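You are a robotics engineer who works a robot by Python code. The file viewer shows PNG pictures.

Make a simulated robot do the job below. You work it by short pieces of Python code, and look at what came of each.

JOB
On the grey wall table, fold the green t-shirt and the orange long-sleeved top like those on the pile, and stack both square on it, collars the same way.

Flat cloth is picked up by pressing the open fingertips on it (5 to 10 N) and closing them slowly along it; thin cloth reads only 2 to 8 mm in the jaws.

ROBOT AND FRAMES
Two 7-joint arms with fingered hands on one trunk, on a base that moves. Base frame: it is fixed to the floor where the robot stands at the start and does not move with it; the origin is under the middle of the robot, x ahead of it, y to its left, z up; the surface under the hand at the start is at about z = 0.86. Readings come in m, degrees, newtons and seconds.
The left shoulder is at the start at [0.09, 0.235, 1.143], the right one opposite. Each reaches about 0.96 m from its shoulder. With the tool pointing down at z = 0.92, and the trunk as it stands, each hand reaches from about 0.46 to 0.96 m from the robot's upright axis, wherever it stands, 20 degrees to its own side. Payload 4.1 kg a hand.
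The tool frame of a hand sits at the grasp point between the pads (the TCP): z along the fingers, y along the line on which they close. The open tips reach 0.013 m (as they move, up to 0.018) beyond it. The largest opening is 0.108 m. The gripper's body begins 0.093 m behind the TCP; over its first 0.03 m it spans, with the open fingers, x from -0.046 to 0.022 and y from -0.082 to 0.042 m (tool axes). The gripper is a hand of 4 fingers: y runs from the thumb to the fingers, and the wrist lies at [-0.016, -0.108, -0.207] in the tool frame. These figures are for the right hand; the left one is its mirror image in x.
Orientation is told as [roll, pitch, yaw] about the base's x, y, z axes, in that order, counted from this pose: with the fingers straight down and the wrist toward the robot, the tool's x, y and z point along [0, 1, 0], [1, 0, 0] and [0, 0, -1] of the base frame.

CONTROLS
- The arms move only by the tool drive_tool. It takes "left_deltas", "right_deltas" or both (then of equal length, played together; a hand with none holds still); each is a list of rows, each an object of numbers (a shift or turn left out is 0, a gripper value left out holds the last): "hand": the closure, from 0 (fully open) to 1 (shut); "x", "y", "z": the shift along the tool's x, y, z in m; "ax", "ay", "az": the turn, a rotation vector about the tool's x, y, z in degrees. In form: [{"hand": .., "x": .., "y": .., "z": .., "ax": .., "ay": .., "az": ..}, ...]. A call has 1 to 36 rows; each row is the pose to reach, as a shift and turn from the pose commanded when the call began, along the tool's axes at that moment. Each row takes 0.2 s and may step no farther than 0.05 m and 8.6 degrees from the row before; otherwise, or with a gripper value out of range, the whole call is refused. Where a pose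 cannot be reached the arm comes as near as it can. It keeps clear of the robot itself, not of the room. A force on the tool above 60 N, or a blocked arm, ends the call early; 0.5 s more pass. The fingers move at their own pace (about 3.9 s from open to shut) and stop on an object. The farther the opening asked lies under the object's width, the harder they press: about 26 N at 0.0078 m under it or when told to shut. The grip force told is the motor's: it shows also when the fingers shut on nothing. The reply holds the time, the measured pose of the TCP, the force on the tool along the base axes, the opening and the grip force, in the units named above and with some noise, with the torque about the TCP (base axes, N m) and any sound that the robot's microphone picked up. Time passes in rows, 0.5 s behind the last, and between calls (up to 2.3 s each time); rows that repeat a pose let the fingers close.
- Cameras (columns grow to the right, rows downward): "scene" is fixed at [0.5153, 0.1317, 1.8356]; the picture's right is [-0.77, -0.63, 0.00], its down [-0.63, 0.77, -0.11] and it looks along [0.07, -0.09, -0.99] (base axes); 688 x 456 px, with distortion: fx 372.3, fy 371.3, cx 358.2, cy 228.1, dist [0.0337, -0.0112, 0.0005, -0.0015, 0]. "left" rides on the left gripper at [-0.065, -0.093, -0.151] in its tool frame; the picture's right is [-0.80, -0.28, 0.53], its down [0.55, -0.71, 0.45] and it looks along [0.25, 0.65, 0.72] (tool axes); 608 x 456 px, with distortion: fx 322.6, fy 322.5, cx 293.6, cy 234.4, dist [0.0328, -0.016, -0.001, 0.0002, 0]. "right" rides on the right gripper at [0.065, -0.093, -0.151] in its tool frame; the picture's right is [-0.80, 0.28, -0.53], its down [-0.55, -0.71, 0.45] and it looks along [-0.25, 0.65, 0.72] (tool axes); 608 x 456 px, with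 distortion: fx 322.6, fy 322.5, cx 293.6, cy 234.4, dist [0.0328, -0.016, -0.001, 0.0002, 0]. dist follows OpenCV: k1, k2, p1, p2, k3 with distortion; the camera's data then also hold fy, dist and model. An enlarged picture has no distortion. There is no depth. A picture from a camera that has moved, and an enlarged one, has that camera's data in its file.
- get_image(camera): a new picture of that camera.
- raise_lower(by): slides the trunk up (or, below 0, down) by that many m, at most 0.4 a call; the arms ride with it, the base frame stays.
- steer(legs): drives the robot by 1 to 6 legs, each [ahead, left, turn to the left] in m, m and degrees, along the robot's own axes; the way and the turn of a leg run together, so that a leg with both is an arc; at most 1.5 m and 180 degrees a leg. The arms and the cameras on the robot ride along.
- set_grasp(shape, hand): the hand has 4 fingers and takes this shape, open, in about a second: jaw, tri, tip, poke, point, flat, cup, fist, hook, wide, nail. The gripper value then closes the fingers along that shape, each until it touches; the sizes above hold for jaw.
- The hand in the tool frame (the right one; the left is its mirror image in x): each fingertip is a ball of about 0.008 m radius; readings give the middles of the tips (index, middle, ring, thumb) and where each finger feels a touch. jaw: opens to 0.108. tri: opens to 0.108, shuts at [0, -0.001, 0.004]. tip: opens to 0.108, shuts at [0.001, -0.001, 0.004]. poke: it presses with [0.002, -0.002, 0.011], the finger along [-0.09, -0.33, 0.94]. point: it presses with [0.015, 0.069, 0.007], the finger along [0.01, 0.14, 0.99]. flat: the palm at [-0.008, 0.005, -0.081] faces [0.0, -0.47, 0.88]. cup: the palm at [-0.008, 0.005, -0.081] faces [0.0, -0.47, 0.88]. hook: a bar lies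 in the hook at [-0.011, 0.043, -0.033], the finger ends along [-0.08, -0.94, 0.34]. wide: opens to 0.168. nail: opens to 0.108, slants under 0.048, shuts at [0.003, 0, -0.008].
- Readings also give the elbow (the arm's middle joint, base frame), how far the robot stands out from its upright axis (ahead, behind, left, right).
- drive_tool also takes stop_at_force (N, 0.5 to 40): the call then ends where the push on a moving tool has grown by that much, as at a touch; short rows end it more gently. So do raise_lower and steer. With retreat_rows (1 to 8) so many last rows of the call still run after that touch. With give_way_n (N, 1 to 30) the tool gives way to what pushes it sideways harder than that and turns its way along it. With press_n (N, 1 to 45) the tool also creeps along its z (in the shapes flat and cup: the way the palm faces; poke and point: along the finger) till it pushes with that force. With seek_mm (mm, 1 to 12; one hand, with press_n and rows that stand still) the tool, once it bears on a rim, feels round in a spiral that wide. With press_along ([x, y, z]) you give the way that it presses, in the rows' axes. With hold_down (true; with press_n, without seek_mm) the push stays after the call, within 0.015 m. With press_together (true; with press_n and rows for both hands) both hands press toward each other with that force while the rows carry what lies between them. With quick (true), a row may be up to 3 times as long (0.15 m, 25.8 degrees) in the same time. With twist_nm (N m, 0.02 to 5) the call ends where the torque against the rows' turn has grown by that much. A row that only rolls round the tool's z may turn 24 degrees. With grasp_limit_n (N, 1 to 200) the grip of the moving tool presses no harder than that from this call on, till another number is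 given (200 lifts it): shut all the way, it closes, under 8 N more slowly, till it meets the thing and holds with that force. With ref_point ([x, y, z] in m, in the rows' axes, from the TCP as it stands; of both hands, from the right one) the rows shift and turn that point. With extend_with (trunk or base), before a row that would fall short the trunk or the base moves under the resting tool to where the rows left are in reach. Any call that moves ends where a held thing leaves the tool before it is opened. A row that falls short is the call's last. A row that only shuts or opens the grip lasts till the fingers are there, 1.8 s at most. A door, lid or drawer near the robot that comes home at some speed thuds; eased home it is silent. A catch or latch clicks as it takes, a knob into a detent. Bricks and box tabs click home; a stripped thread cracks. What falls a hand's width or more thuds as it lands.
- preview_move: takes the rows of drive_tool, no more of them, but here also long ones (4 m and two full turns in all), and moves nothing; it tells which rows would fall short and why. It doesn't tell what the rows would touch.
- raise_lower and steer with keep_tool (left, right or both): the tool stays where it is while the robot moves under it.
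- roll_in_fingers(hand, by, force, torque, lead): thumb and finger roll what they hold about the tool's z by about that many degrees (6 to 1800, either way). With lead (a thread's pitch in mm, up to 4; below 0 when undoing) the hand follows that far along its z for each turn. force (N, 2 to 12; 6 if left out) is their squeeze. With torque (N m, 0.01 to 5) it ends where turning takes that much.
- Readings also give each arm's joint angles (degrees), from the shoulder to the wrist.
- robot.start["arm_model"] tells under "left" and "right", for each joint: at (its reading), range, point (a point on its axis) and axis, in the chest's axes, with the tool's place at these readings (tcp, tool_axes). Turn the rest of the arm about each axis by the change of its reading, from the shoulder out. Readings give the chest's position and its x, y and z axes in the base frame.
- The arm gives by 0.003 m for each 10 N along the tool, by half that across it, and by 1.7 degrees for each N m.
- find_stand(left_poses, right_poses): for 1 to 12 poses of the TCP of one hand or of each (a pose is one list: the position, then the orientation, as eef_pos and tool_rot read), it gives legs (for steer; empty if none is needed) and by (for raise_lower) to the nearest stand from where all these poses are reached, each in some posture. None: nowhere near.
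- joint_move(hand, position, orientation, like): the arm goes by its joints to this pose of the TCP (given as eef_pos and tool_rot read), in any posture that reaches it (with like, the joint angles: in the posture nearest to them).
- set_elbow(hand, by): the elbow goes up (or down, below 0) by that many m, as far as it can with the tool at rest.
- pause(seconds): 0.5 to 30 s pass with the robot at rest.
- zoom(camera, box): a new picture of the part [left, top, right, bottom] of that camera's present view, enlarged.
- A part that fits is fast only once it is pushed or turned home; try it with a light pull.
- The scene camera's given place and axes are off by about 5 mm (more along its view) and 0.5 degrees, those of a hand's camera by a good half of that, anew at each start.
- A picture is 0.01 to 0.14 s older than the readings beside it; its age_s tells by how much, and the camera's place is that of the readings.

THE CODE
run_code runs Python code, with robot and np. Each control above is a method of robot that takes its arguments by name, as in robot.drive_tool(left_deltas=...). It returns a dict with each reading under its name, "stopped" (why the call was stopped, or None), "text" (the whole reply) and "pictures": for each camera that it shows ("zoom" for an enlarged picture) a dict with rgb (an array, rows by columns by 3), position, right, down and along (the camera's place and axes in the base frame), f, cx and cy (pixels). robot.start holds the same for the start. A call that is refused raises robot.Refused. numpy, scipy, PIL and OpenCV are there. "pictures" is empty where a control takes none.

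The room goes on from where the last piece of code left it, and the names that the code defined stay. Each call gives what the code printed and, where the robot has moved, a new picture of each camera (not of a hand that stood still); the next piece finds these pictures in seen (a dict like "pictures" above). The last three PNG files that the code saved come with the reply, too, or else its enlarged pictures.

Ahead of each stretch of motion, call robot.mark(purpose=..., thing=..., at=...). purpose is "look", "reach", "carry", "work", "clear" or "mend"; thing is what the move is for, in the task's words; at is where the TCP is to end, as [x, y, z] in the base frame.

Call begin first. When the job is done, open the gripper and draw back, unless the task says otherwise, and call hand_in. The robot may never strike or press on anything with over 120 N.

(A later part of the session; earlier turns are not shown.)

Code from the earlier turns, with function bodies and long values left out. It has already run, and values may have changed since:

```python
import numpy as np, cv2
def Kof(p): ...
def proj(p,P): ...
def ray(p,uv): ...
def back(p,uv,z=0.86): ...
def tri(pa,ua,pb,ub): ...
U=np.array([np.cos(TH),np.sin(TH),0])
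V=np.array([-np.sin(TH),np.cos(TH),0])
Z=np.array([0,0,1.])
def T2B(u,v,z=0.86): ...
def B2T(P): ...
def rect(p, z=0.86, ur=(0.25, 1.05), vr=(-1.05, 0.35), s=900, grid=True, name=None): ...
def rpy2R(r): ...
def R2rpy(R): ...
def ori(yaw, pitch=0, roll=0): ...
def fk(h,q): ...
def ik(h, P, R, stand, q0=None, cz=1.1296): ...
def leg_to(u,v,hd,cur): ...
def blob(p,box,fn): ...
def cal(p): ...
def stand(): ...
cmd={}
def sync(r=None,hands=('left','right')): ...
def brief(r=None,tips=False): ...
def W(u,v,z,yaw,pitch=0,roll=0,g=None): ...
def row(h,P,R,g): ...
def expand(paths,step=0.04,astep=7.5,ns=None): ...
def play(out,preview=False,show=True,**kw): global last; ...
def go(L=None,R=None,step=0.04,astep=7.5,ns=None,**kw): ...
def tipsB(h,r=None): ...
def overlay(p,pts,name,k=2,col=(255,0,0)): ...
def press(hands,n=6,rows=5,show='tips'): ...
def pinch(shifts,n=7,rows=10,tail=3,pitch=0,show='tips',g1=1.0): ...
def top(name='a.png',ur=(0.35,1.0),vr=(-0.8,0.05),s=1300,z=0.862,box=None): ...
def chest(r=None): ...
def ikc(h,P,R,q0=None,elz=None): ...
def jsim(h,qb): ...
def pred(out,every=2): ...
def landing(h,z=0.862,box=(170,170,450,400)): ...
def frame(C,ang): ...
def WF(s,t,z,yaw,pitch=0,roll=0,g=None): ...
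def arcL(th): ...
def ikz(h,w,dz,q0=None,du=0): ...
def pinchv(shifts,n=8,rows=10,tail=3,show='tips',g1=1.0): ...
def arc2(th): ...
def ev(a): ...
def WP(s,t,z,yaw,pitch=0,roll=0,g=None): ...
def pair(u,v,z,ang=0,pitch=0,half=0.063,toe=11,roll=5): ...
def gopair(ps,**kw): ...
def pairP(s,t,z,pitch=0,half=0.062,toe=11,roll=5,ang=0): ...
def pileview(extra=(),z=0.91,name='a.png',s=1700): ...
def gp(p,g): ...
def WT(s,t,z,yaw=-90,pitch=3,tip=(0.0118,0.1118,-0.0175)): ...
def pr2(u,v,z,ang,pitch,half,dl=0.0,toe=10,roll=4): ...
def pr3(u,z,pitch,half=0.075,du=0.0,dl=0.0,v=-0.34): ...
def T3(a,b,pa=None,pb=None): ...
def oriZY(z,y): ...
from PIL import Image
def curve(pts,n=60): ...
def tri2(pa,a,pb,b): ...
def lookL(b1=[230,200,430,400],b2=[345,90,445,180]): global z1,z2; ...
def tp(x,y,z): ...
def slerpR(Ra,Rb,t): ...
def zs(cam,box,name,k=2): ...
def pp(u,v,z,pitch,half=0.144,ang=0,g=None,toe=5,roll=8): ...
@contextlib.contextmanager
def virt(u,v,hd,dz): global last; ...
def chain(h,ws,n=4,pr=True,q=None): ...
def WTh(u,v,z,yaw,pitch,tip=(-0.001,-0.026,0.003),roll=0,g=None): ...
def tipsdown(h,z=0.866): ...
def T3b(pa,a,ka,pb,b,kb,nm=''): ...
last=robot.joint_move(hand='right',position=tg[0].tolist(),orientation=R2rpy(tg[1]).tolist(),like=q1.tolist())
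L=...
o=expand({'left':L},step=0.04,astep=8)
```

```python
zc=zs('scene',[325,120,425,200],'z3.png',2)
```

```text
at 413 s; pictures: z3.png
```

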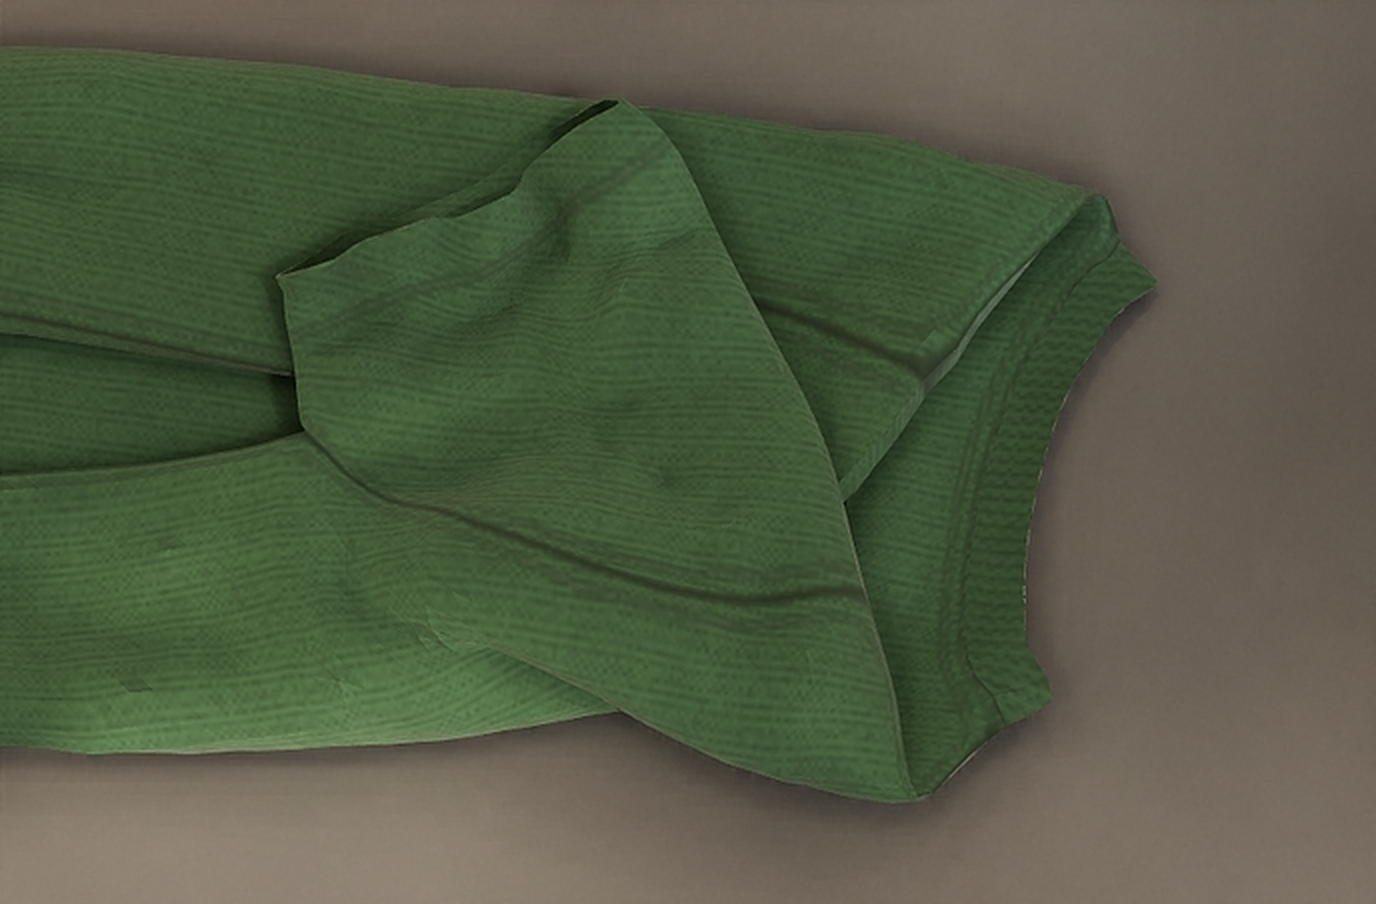

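```python
def both(ps): return {'left':[p[0] for p in ps],'right':[p[1] for p in ps]}
seq=[pair(0.555,-0.372,0.88,0,2,0.060),pair(0.39,-0.335,0.88,0,2,0.060),pair(0.715,-0.33,0.88,0,2,0.062),pair(0.53,-0.33,1.05,0,10,0.062),pair(0.37,-0.33,0.90,0,20,0.062),pair(0.35,-0.33,0.87,0,55,0.064),pair(0.45,-0.33,1.12,0,20,0.064)]
b=both(seq)
for st in [(-0.10,-0.32,0,0.0),(-0.14,-0.32,0,0.0)]:
    print(st)
    with virt(*st):
        chain('left',b['left']);chain('right',b['right'])
print(last['stands out'],last['chest position'],stand())
print(B2T(back(cal(seen['scene']),[(481,90),(456,170),(432,245),(410,320)],0.86)).round(3))
```

```text
(-0.1, -0.32, 0, 0.0)
left [ 0.555 -0.312  0.88 ] [ 64.  37. -68. 111.  36. -77.  77.] 0.0 0.0 [0.33 0.06 1.04]
left [ 0.39  -0.275  0.88 ] [ 55.  44. -72. 142.  27. -94.  91.] 0.0 0.0 [0.29 0.11 1.01]
left [ 0.715 -0.268  0.88 ] [ 71.  32. -66.  77.  49. -59.  55.] 0.0 0.0 [0.35 0.02 1.07]
left [ 0.53  -0.268  1.05 ] [ 73.  49. -58. 126.  46. -85.  79.] 0.0 0.0 [0.32 0.11 1.13]
left [ 0.37  -0.268  0.9  ] [ 10.   1. -41. 143. -19. -98.  25.] 0.0 0.0 [ 0.06 -0.1   0.77]
left [ 0.35  -0.266  0.87 ] [-23.   5. -40. 130. -52. -22.  41.] 0.0 0.0 [-0.16 -0.08  0.78]
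left [ 0.45  -0.266  1.12 ] [  49.  -22.   -9.  132.  -23. -114.    2.] 0.017 7.7 [ 0.23 -0.27  0.91]
right [ 0.555 -0.432  0.88 ] [ 60.  52. -68. 117.  39. -69.  74.] 0.0 0.0 [ 0.28 -0.79  1.07]
right [ 0.39  -0.395  0.88 ] [  41.   41.  -57.  143.   24. -100.   76.] 0.0 0.0 [ 0.24 -0.76  0.94]
right [ 0.715 -0.392  0.88 ] [ 63.  29. -52.  77.  42. -66.  46.] 0.0 0.0 [ 0.34 -0.65  1.02]
right [ 0.53  -0.392  1.05 ] [ 62.  42. -43. 126.  42. -95.  68.] 0.0 0.0 [ 0.32 -0.73  1.06]
right [ 0.37  -0.392  0.9  ] [  1. -22. -28. 143. -23. -93.  -4.] 0.002 0.4 [ 0.01 -0.4   0.79]
right [ 0.35  -0.394  0.87 ] [-26.   2. -37. 133. -37. -20.  26.] 0.0 0.0 [-0.17 -0.55  0.79]
right [ 0.45  -0.394  1.12 ] [  49.  -22.   -6.  134.  -23. -114.   -2.] 0.019 8.5 [ 0.23 -0.37  0.91]
(-0.14, -0.32, 0, 0.0)
left [ 0.555 -0.312  0.88 ] [ 65.  35. -67. 103.  38. -73.  73.] 0.0 0.0 [0.29 0.05 1.04]
left [ 0.39  -0.275  0.88 ] [ 56.  44. -69. 136.  29. -90.  87.] 0.0 0.0 [0.25 0.11 1.01]
left [ 0.715 -0.268  0.88 ] [ 73.  26. -65.  63.  53. -55.  47.] 0.0 0.0 [ 0.32 -0.02  1.07]
left [ 0.53  -0.268  1.05 ] [ 73.  47. -57. 118.  46. -82.  73.] 0.0 0.0 [0.29 0.1  1.12]
left [ 0.37  -0.268  0.9  ] [ 49.  45. -75. 142.   0. -92.  88.] 0.0 0.0 [0.22 0.13 0.98]
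left [ 0.35  -0.266  0.87 ] [ 36.  44. -90. 127. -59. -81. 102.] 0.0 0.0 [0.15 0.14 0.91]
left [ 0.45  -0.266  1.12 ] [  62.   33.  -35.  134.   33. -109.   65.] 0.0 0.0 [0.29 0.04 1.04]
right [ 0.555 -0.432  0.88 ] [ 61.  49. -66. 109.  42. -66.  68.] 0.0 0.0 [ 0.26 -0.77  1.06]
right [ 0.39  -0.395  0.88 ] [ 55.  50. -69. 138.  30. -85.  86.] 0.0 0.0 [ 0.23 -0.78  1.03]
right [ 0.715 -0.392  0.88 ] [ 73.  30. -67.  65.  55. -54.  47.] 0.0 0.0 [ 0.32 -0.63  1.08]
right [ 0.53  -0.392  1.05 ] [ 73.  51. -58. 120.  48. -79.  73.] 0.0 0.0 [ 0.28 -0.76  1.14]
right [ 0.37  -0.392  0.9  ] [ 33.  38. -58. 143.  -1. -92.  69.] 0.0 0.0 [ 0.16 -0.75  0.89]
right [ 0.35  -0.394  0.87 ] [ 15.  42. -68. 127. -63. -62.  93.] 0.0 0.0 [ 0.04 -0.79  0.86]
right [ 0.45  -0.394  1.12 ] [  57.   26.  -26.  135.   28. -114.   54.] 0.0 0.0 [ 0.29 -0.65  0.99]
[0.77, 0.29, 0.56, 0.57] [0.2009, -0.2636, 1.1424] (np.float64(0.07867124770987413), np.float64(-0.3211081667970649), np.float64(1.8000000000000007))
[[ 0.353 -0.635  0.86 ]
 [ 0.359 -0.399  0.86 ]
 [ 0.366 -0.186  0.86 ]
 [ 0.368  0.016  0.86 ]]
at 413 s; pictures: none, as the robot has not moved
```

```python
print(B2T(back(cal(seen['scene']),[(512,48),(560,58),(615,72),(485,145),(590,168)],0.48)).round(2))
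for st in [(-0.17,-0.31,0,0.06)]:
    print(st)
    with virt(*st):
        chain('left',b['left']);chain('right',b['right'])
Image.fromarray(seen['scene']['rgb']).resize((1376,912),Image.LANCZOS).save('a.png')
```

```text
[[ 0.21 -1.05  0.48]
 [ 0.03 -1.07  0.48]
 [-0.18 -1.07  0.48]
 [ 0.21 -0.65  0.48]
 [-0.18 -0.68  0.48]]
(-0.17, -0.31, 0, 0.06)
left [ 0.555 -0.312  0.88 ] [ 61.  29. -67.  92.  33. -67.  68.] 0.0 0.0 [0.26 0.03 1.06]
left [ 0.39  -0.275  0.88 ] [ 49.  39. -69. 125.  22. -84.  81.] 0.0 0.0 [0.2  0.11 1.02]
left [ 0.715 -0.268  0.88 ] [ 73.  16. -65.  41.  56. -46.  37.] 0.0 0.0 [ 0.29 -0.08  1.11]
left [ 0.53  -0.268  1.05 ] [ 66.  41. -57. 111.  38. -79.  69.] 0.0 0.0 [0.26 0.09 1.13]
left [ 0.37  -0.268  0.9  ] [ 41.  40. -72. 131.  -6. -82.  83.] 0.0 0.0 [0.16 0.12 0.99]
left [ 0.35  -0.266  0.87 ] [ 28.  40. -82. 114. -64. -70. 107.] 0.0 0.0 [0.09 0.14 0.93]
left [ 0.45  -0.266  1.12 ] [ 68.  46. -56. 131.  32. -88.  80.] 0.0 0.0 [0.25 0.12 1.15]
right [ 0.555 -0.432  0.88 ] [ 55.  44. -63.  99.  38. -61.  62.] 0.0 0.0 [ 0.22 -0.74  1.07]
right [ 0.39  -0.395  0.88 ] [ 46.  47. -66. 128.  23. -79.  78.] 0.0 0.0 [ 0.18 -0.77  1.04]
right [ 0.715 -0.392  0.88 ] [ 71.  21. -64.  47.  56. -47.  36.] 0.0 0.0 [ 0.29 -0.57  1.11]
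right [ 0.53  -0.392  1.05 ] [ 64.  46. -55. 114.  40. -76.  67.] 0.0 0.0 [ 0.24 -0.74  1.13]
right [ 0.37  -0.392  0.9  ] [ 36.  46. -68. 134.  -5. -78.  80.] 0.0 0.0 [ 0.13 -0.78  0.99]
right [ 0.35  -0.394  0.87 ] [ 20.  45. -73. 115. -68. -61. 108.] 0.0 0.0 [ 0.04 -0.79  0.93]
right [ 0.45  -0.394  1.12 ] [ 66.  54. -55. 134.  34. -83.  79.] 0.0 0.0 [ 0.22 -0.78  1.17]
at 413 s; pictures: a.png
```

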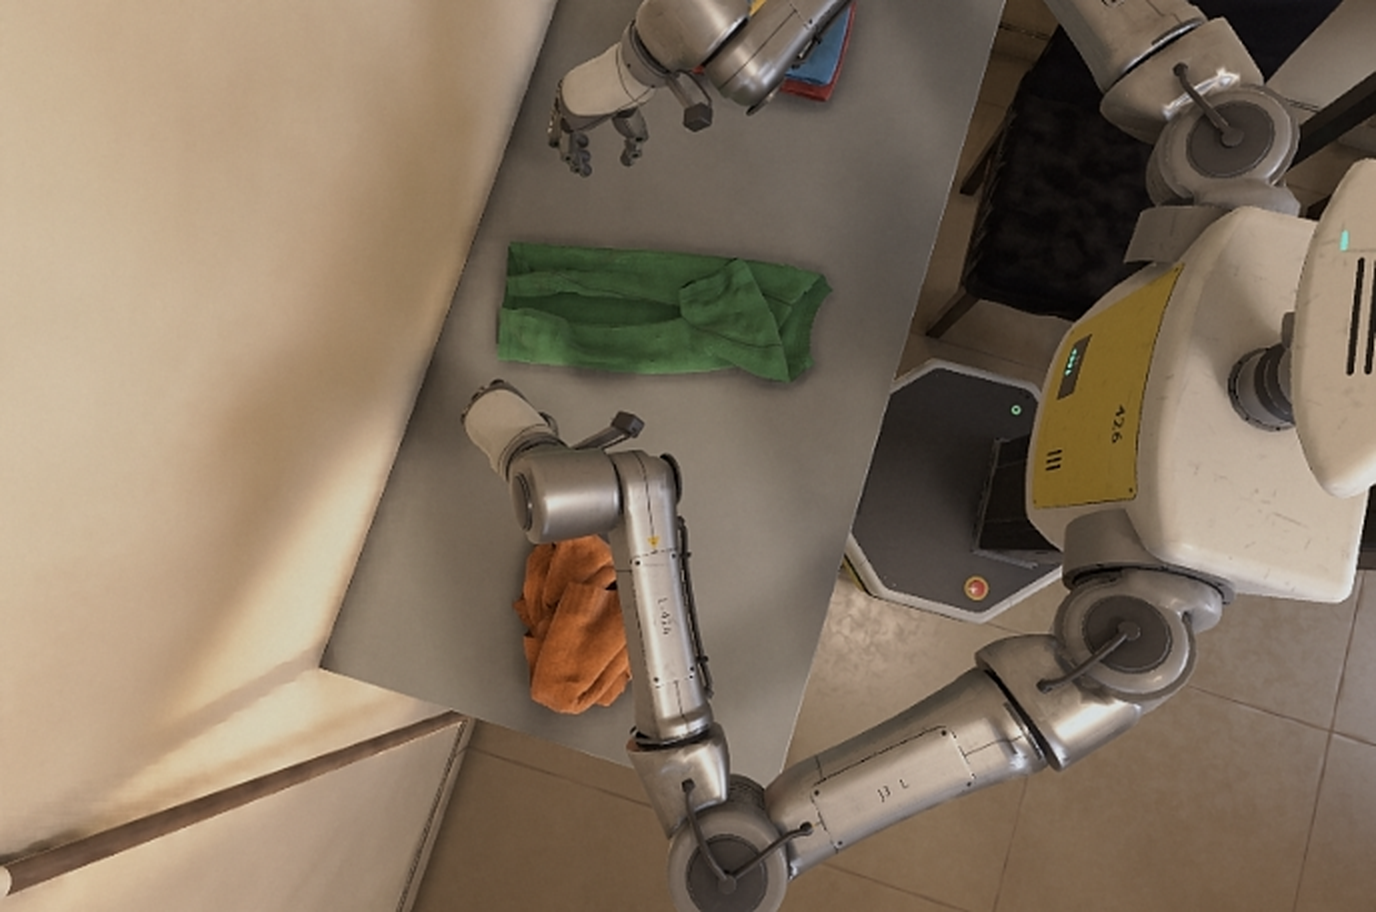

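```python
p0=robot.start['pictures']['scene']
pts=[T2B(-0.17+0.3*np.cos(a),-0.31+0.3*np.sin(a),z) for a in np.linspace(0,6.28,40) for z in (0.0,)]
overlay(p0,pts,'a.png',k=2)
overlay(seen['scene'],pts,'z1.png',k=1)
```

```text
at 413 s; pictures: a.png, z1.png
```

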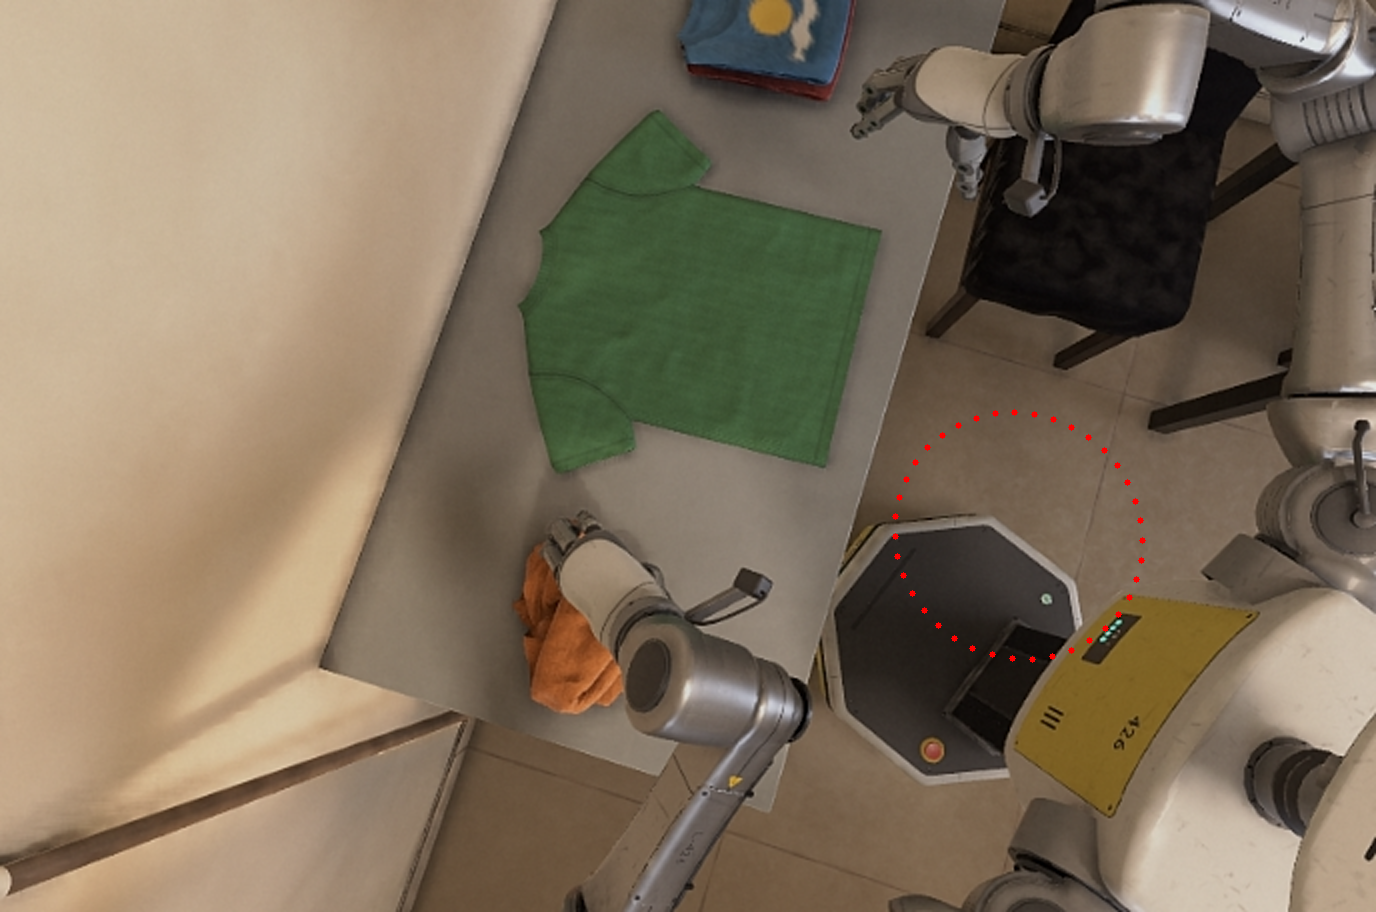

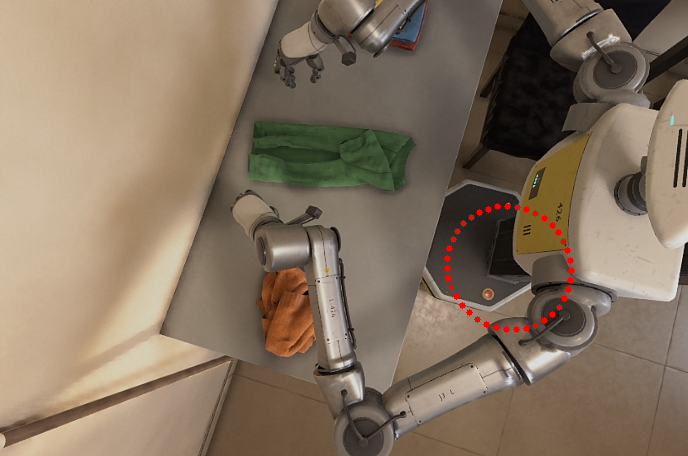

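```python
robot.mark(purpose='reach',thing='green t-shirt',at=T2B(0.555,-0.312,0.88).tolist())
last=robot.steer(legs=[leg_to(-0.17,-0.31,0,last['robot x, y, heading'])])
last=robot.raise_lower(by=0.05);sync();print(stand())
ps=[gp(pair(0.555,-0.372,0.94,0,2,0.066),0.8),gp(pair(0.555,-0.372,0.884,0,2,0.060),0.84)]
o=expand(both(ps),step=0.04);pred(o,4)
play(o)
za=zs('left',[200,160,608,456],'z1.png',1.5);zb=zs('right',[0,160,408,456],'z2.png',1.5)
```

```text
(np.float64(-0.17014534620190316), np.float64(-0.31124750788694605), np.float64(0.0))
left 0 [ 0.535 -0.181  1.02 ] [ 70.  55. -63. 110.  56. -64.  51.] 0.0 [0.23 0.16 1.17]
left 4 [ 0.555 -0.306  0.94 ] [ 69.  34. -68.  97.  42. -70.  71.] 0.0 [0.27 0.04 1.11]
left 6 [ 0.555 -0.312  0.884] [ 65.  31. -71.  93.  37. -66.  72.] 0.0 [0.27 0.03 1.08]
right 0 [ 0.539 -0.472  1.015] [ 70.  60. -66. 109.  59. -59.  55.] 0.0 [ 0.21 -0.8   1.19]
right 4 [ 0.555 -0.438  0.94 ] [ 66.  51. -69. 104.  47. -61.  66.] 0.0 [ 0.23 -0.76  1.14]
right 6 [ 0.555 -0.432  0.884] [ 62.  47. -71. 100.  41. -58.  67.] 0.0 [ 0.23 -0.75  1.1 ]
t 417.5 stopped: None
left uvz [ 0.5549 -0.3131  0.8844] rpy [ -5.1  -1.9 -11.1] F [-0.9 -0.3  1.5] w 0.0159 gf 0.0 q [65, 32, -71, 94, 36, -66, 72] el [0.27 0.04 1.08]
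right uvz [ 0.5545 -0.4322  0.8845] rpy [ 5.2 -1.9 11.2] F [ 1.5 -0.9  0.2] w 0.0177 gf 0.1 q [62, 48, -71, 101, 41, -58, 67] el [ 0.23 -0.75  1.11]
["left joints allow a turn about the tool's z of: [110.0, -40.0]", "right joints allow a turn about the tool's z of: [40.0, -120.0]"]
at 418 s; pictures: scene, right, left, z1.png, z2.png
```

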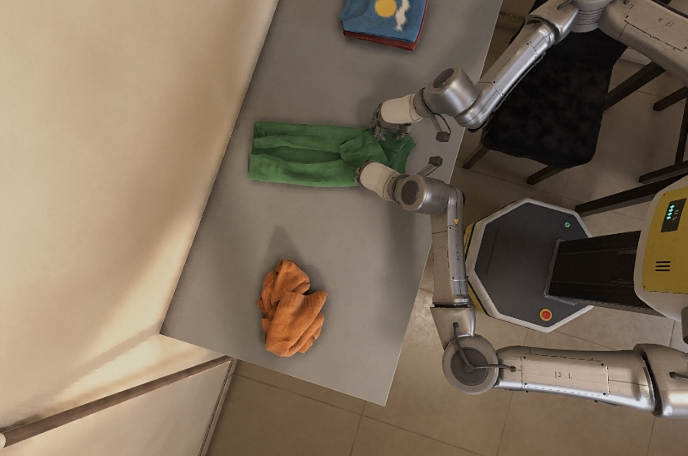

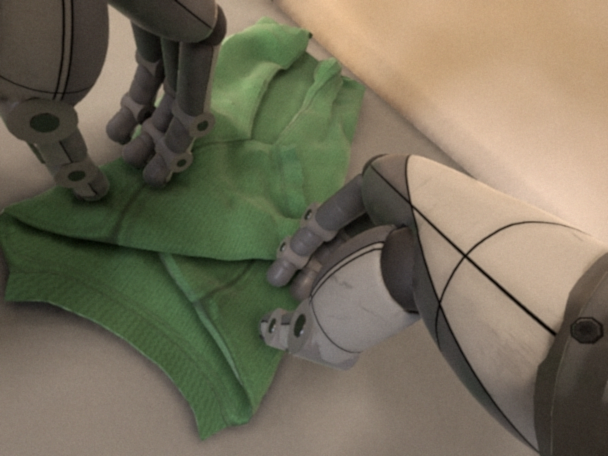

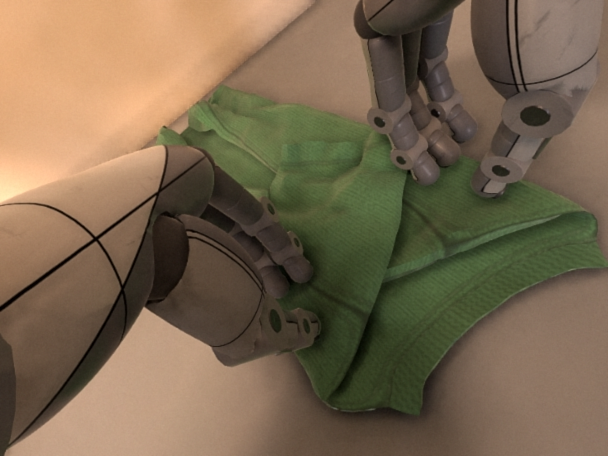

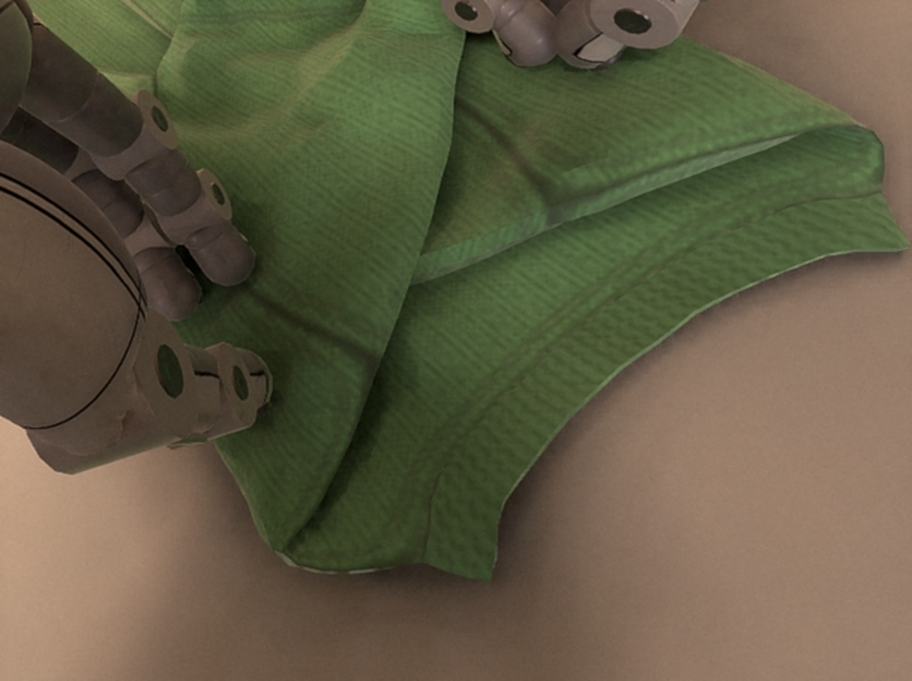

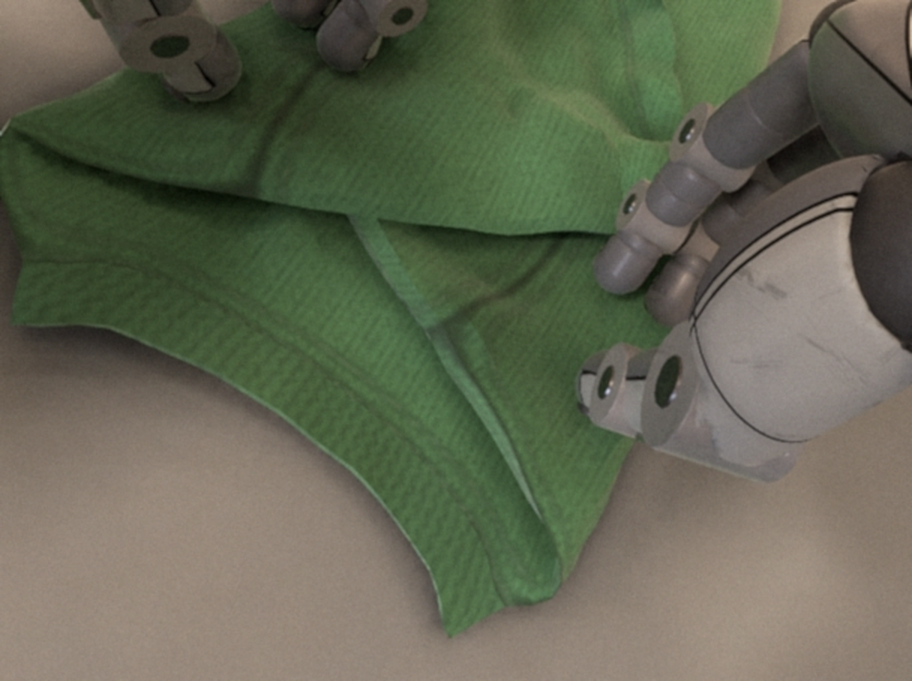

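```python
robot.mark(purpose='work',thing='green t-shirt',at=T2B(0.42,-0.28,0.877).tolist())
press(('left','right'),5,5,show=True)
PL,RL_=cmd['left'];PR,RR_=cmd['right']
n=12
o={'left':[(PL+(-0.135*U+0.034*V)*i/n,RL_,None) for i in range(1,n+1)],'right':[(PR+(-0.127*U+0.030*V)*i/n,RR_,None) for i in range(1,n+1)]}
play(o,press_n=5)
top('a.png',ur=(0.28,0.84),vr=(-0.55,-0.10),s=1700)
```

```text
t 419.4 stopped: None
left uvz [ 0.555  -0.3129  0.8823] rpy [ -5.1  -1.9 -11.1] F [-0.5  1.   4.1] w 0.0159 gf 0.2 q [65, 32, -71, 94, 36, -66, 72] el [0.27 0.04 1.08]
right uvz [ 0.5551 -0.4314  0.8774] rpy [ 5.2 -1.9 11.2] F [ 1.5 -2.1  2. ] w 0.0159 gf 0.1 q [61, 47, -71, 101, 40, -58, 67] el [ 0.23 -0.75  1.1 ]
["left joints allow a turn about the tool's z of: [110.0, -40.0]", "right joints allow a turn about the tool's z of: [40.0, -120.0]"]
t 422.3 stopped: None
left uvz [ 0.421  -0.2802  0.8754] rpy [ -5.2  -2.4 -11.1] F [ 1.5 -1.5  6.7] w 0.0134 gf 1.2 q [54, 40, -71, 121, 25, -79, 82] el [0.22 0.1  1.04]
right uvz [ 0.4277 -0.4005  0.8767] rpy [ 5.2 -2.  11.2] F [ 2.3 -3.   5.3] w 0.0172 gf 0.0 q [53, 50, -71, 124, 28, -72, 80] el [ 0.2  -0.78  1.07]
["left joints allow a turn about the tool's z of: [70.0, -50.0]", "right joints allow a turn about the tool's z of: [40.0, -60.0]"]
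at 422 s; pictures: scene, right, left, a.png
```

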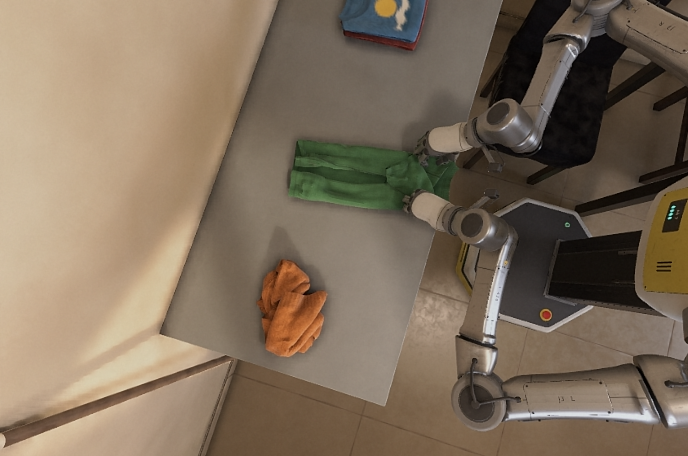

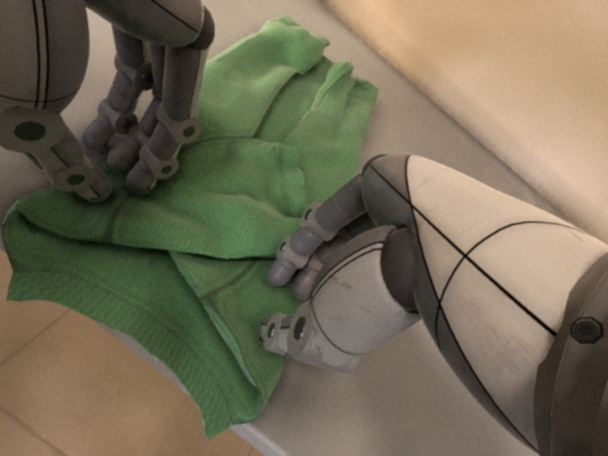

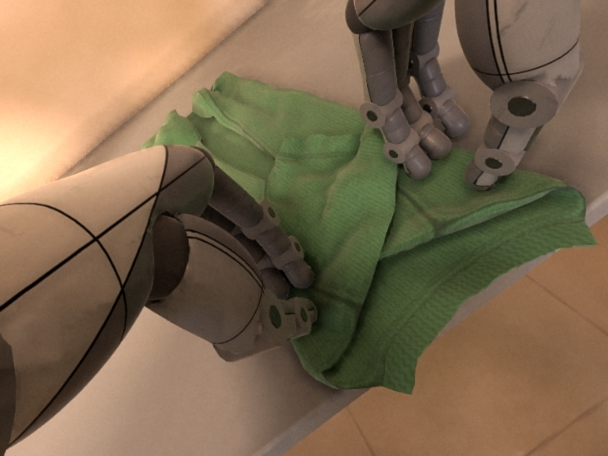

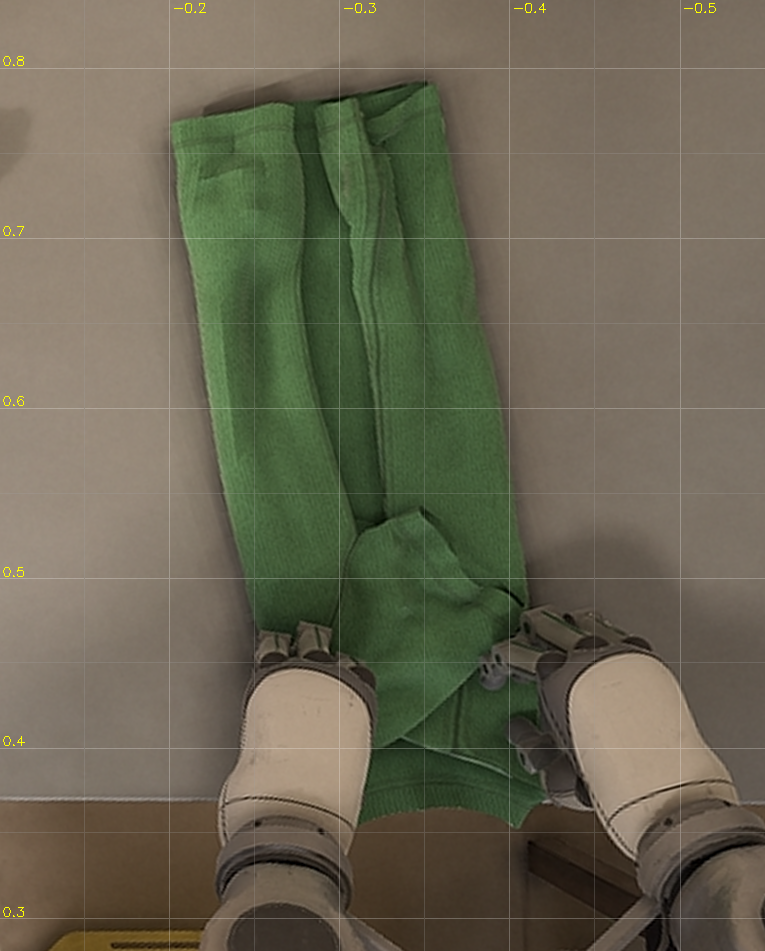

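```python
print('edge L',B2T(back(seen['left'],[(260,452),(365,392),(540,262),(605,215)],0.86)).round(3))
print('edge R',B2T(back(seen['right'],[(240,425),(280,452),(150,360)],0.86)).round(3))
print('corners',B2T(back(seen['left'],[(330,385),(582,200)],0.868)).round(3),B2T(back(seen['right'],[(8,215),(262,410)],0.868)).round(3))
PL,RL_=cmd['left'];PR,RR_=cmd['right']
n=5
o={'left':[(PL+(-0.036*U+0.022*V)*i/n,RL_,None) for i in range(1,n+1)],'right':[(PR+(-0.038*U+0.022*V)*i/n,RR_,None) for i in range(1,n+1)]}
play(o,press_n=5)
PL,RL_=cmd['left'];PR,RR_=cmd['right']
o=expand({'left':[(PL+0.03*Z,RL_,0.82),W(0.50,-0.20,0.96,-8,2,-5,0.72),W(0.66,-0.17,0.97,-8,2,-5,0.68)],'right':[(PR+0.03*Z,RR_,0.82),W(0.51,-0.39,0.96,14,2,5,0.72),W(0.68,-0.38,0.97,16,2,5,0.68)]},step=0.045)
robot.mark(purpose='reach',thing='green t-shirt',at=T2B(0.71,-0.22,0.88).tolist())
play(o)
top('a.png',ur=(0.28,0.84),vr=(-0.55,-0.10),s=1700)
```

```text
edge L [[ 0.374 -0.22   0.86 ]
 [ 0.365 -0.282  0.86 ]
 [ 0.364 -0.384  0.86 ]
 [ 0.364 -0.42   0.86 ]]
edge R [[ 0.365 -0.415  0.86 ]
 [ 0.367 -0.439  0.86 ]
 [ 0.364 -0.363  0.86 ]]
corners [[ 0.375 -0.271  0.868]
 [ 0.372 -0.416  0.868]] [[ 0.374 -0.272  0.868]
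 [ 0.374 -0.419  0.868]]
t 426.2 stopped: None
left uvz [ 0.3848 -0.2585  0.8755] rpy [ -5.2  -2.3 -11. ] F [ 3.9 -1.9  6.2] w 0.0144 gf 0.6 q [51, 44, -71, 128, 23, -82, 84] el [0.2  0.13 1.04]
right uvz [ 0.3904 -0.3784  0.8771] rpy [ 5.2 -2.  11.2] F [ 2.9 -1.9  4.7] w 0.0153 gf 0.0 q [52, 47, -72, 129, 24, -78, 84] el [ 0.2  -0.76  1.05]
["left joints allow a turn about the tool's z of: [70.0, -50.0]", "right joints allow a turn about the tool's z of: [60.0, -70.0]"]
t 429.4 stopped: None
left uvz [ 0.6599 -0.1702  0.9657] rpy [-4.7 -1.7 -7.9] F [ 0.9  2.1 -1.3] w 0.0344 gf 0.0 q [70, 40, -62, 79, 53, -61, 51] el [0.27 0.08 1.14]
right uvz [ 0.6798 -0.3811  0.9678] rpy [ 5.  -1.9 15.7] F [ 0.9 -0.8 -0.3] w 0.034 gf 0.0 q [76, 33, -66, 70, 60, -56, 42] el [ 0.29 -0.64  1.16]
["left joints allow a turn about the tool's z of: [70.0, -80.0]", "right joints allow a turn about the tool's z of: [70.0, -50.0]"]
at 429 s; pictures: scene, right, left, a.png
```

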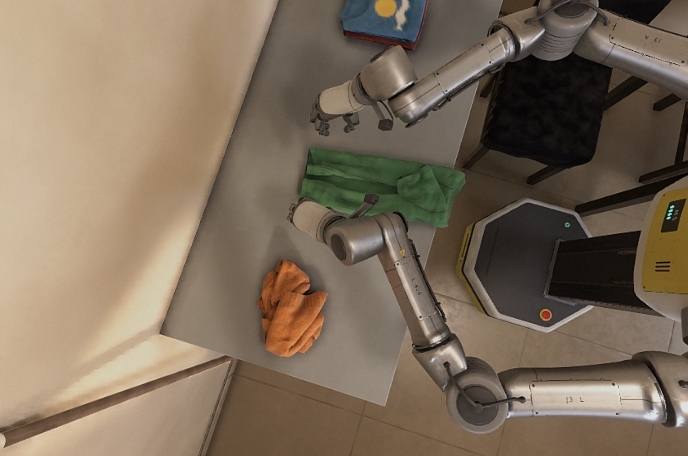

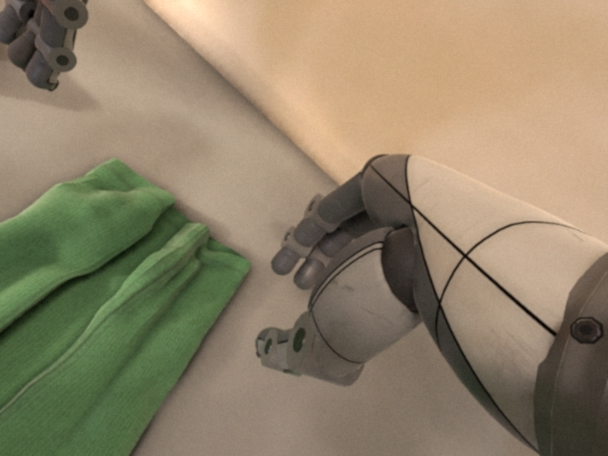

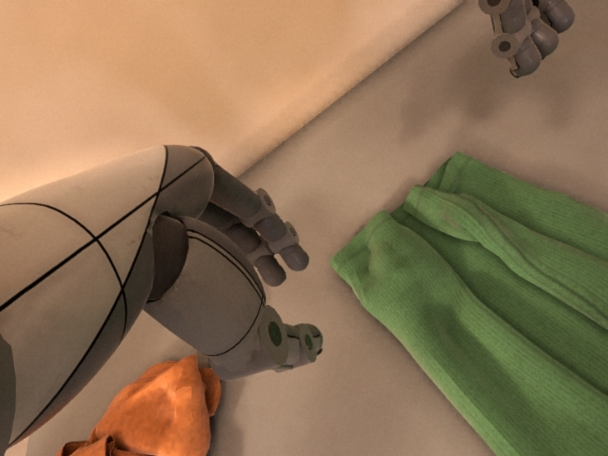

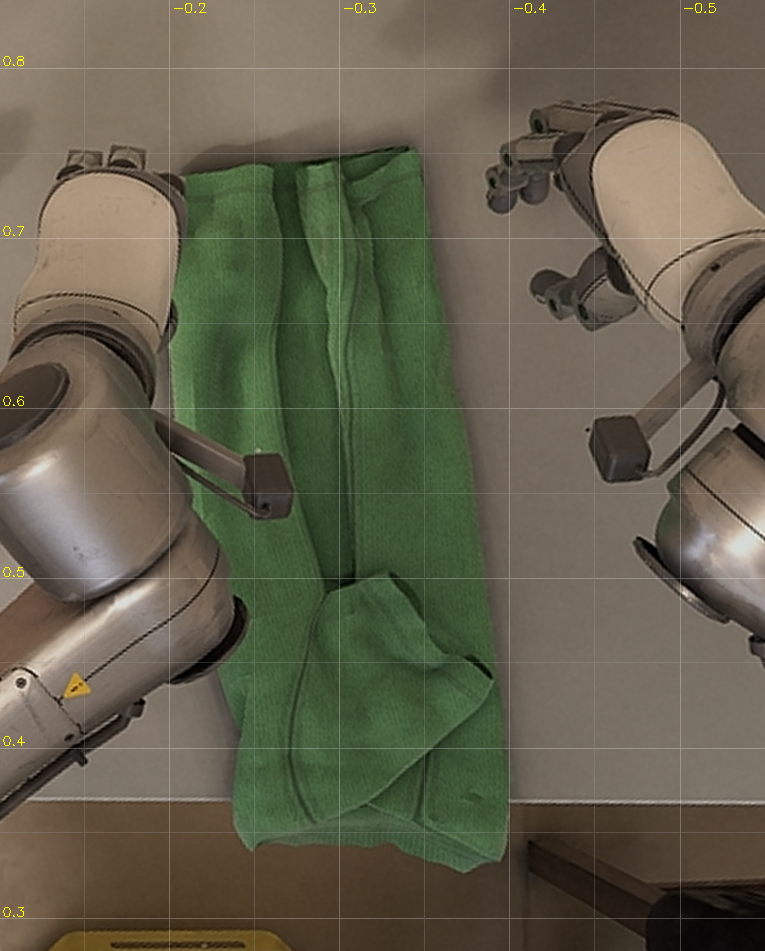

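```python
print('L',B2T(back(seen['left'],[(332,262),(385,212),(458,152),(360,300),(430,378)],0.868)).round(3))
print('R',B2T(back(seen['right'],[(250,264),(208,240),(115,159),(215,320),(170,388)],0.868)).round(3))
za=zs('left',[300,130,500,330],'z1.png',1.5);zb=zs('right',[60,140,280,330],'z2.png',1.5)
```

```text
L [[ 0.738 -0.193  0.868]
 [ 0.749 -0.261  0.868]
 [ 0.755 -0.348  0.868]
 [ 0.69  -0.194  0.868]
 [ 0.613 -0.202  0.868]]
R [[ 0.75  -0.347  0.868]
 [ 0.738 -0.304  0.868]
 [ 0.735 -0.192  0.868]
 [ 0.686 -0.358  0.868]
 [ 0.63  -0.367  0.868]]
at 429 s; pictures: z1.png, z2.png
```

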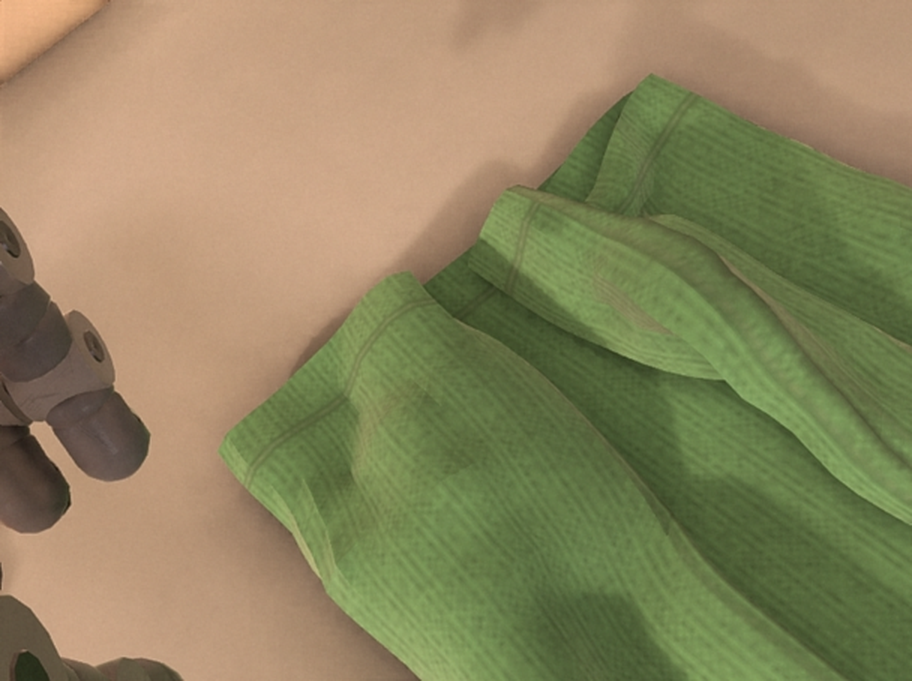

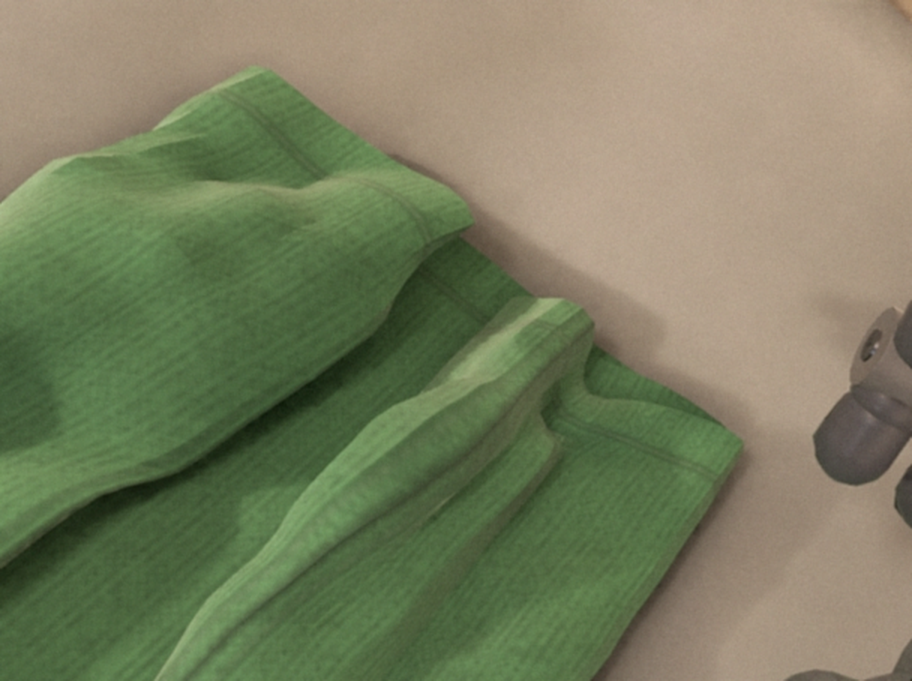

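```python
F,Fi=frame((0.744,-0.270),5.2)
def prF(s,t,z,pitch,half,g=None,toe=14,roll=6,ang=5.2):
    c=F(s,t);return gp(pair(c[0],c[1],z,ang,pitch,half,toe,roll),g)
ps=[prF(-0.019,0,0.925,0,0.056,0.72),prF(-0.019,0,0.882,0,0.054,0.72)]
o=expand(both(ps),step=0.03);pred(o,3)
play(o,show=False)
press(('left','right'),7,5,show=True)
za=zs('left',[220,170,460,400],'z1.png',1.5);zb=zs('right',[140,170,380,400],'z2.png',1.5)
```

```text
left 0 [ 0.68  -0.185  0.955] [ 72.  35. -63.  70.  55. -58.  47.] 0.0 [0.28 0.04 1.14]
left 3 [ 0.72  -0.217  0.904] [ 75.  22. -65.  45.  61. -50.  35.] 0.0 [ 0.3  -0.05  1.13]
left 4 [ 0.72  -0.218  0.882] [ 74.  20. -66.  42.  61. -48.  34.] 0.0 [ 0.29 -0.05  1.12]
right 0 [ 0.697 -0.362  0.955] [ 78.  27. -67.  58.  64. -53.  35.] 0.0 [ 0.3  -0.6   1.15]
right 3 [ 0.73  -0.326  0.904] [ 84.   9. -79.  21.  90. -42.  12.] 0.005 [ 0.3  -0.47  1.16]
right 4 [ 0.73  -0.325  0.882] [ 83.   8. -80.  21.  90. -40.  13.] 0.007 [ 0.29 -0.47  1.14]
t 432.9 stopped: None
left uvz [ 0.7193 -0.2169  0.9088] rpy [-5.7  0.2 -8.6] F [0.9 0.3 0.3] w 0.0313 gf 0.0 q [75, 23, -64, 49, 60, -52, 37] el [ 0.29 -0.04  1.13]
right uvz [ 0.7284 -0.3324  0.9131] rpy [ 5.6 -0.3 18.7] F [ 1.3 -0.6 -0.1] w 0.031 gf 0.1 q [83, 9, -66, 23, 77, -47, 12] el [ 0.3  -0.47  1.16]
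['right hand out of reach, approached as far as the arm can: row 5 (row 5: the arm is stretched; short by 0.0 m and 0.0 degrees)', "left joints allow a turn about the tool's z of: [20.0, -30.0]", "right joints allow a turn about the tool's z of: [20.0, 0.0]"]
at 433 s; pictures: scene, right, left, z1.png, z2.png
```

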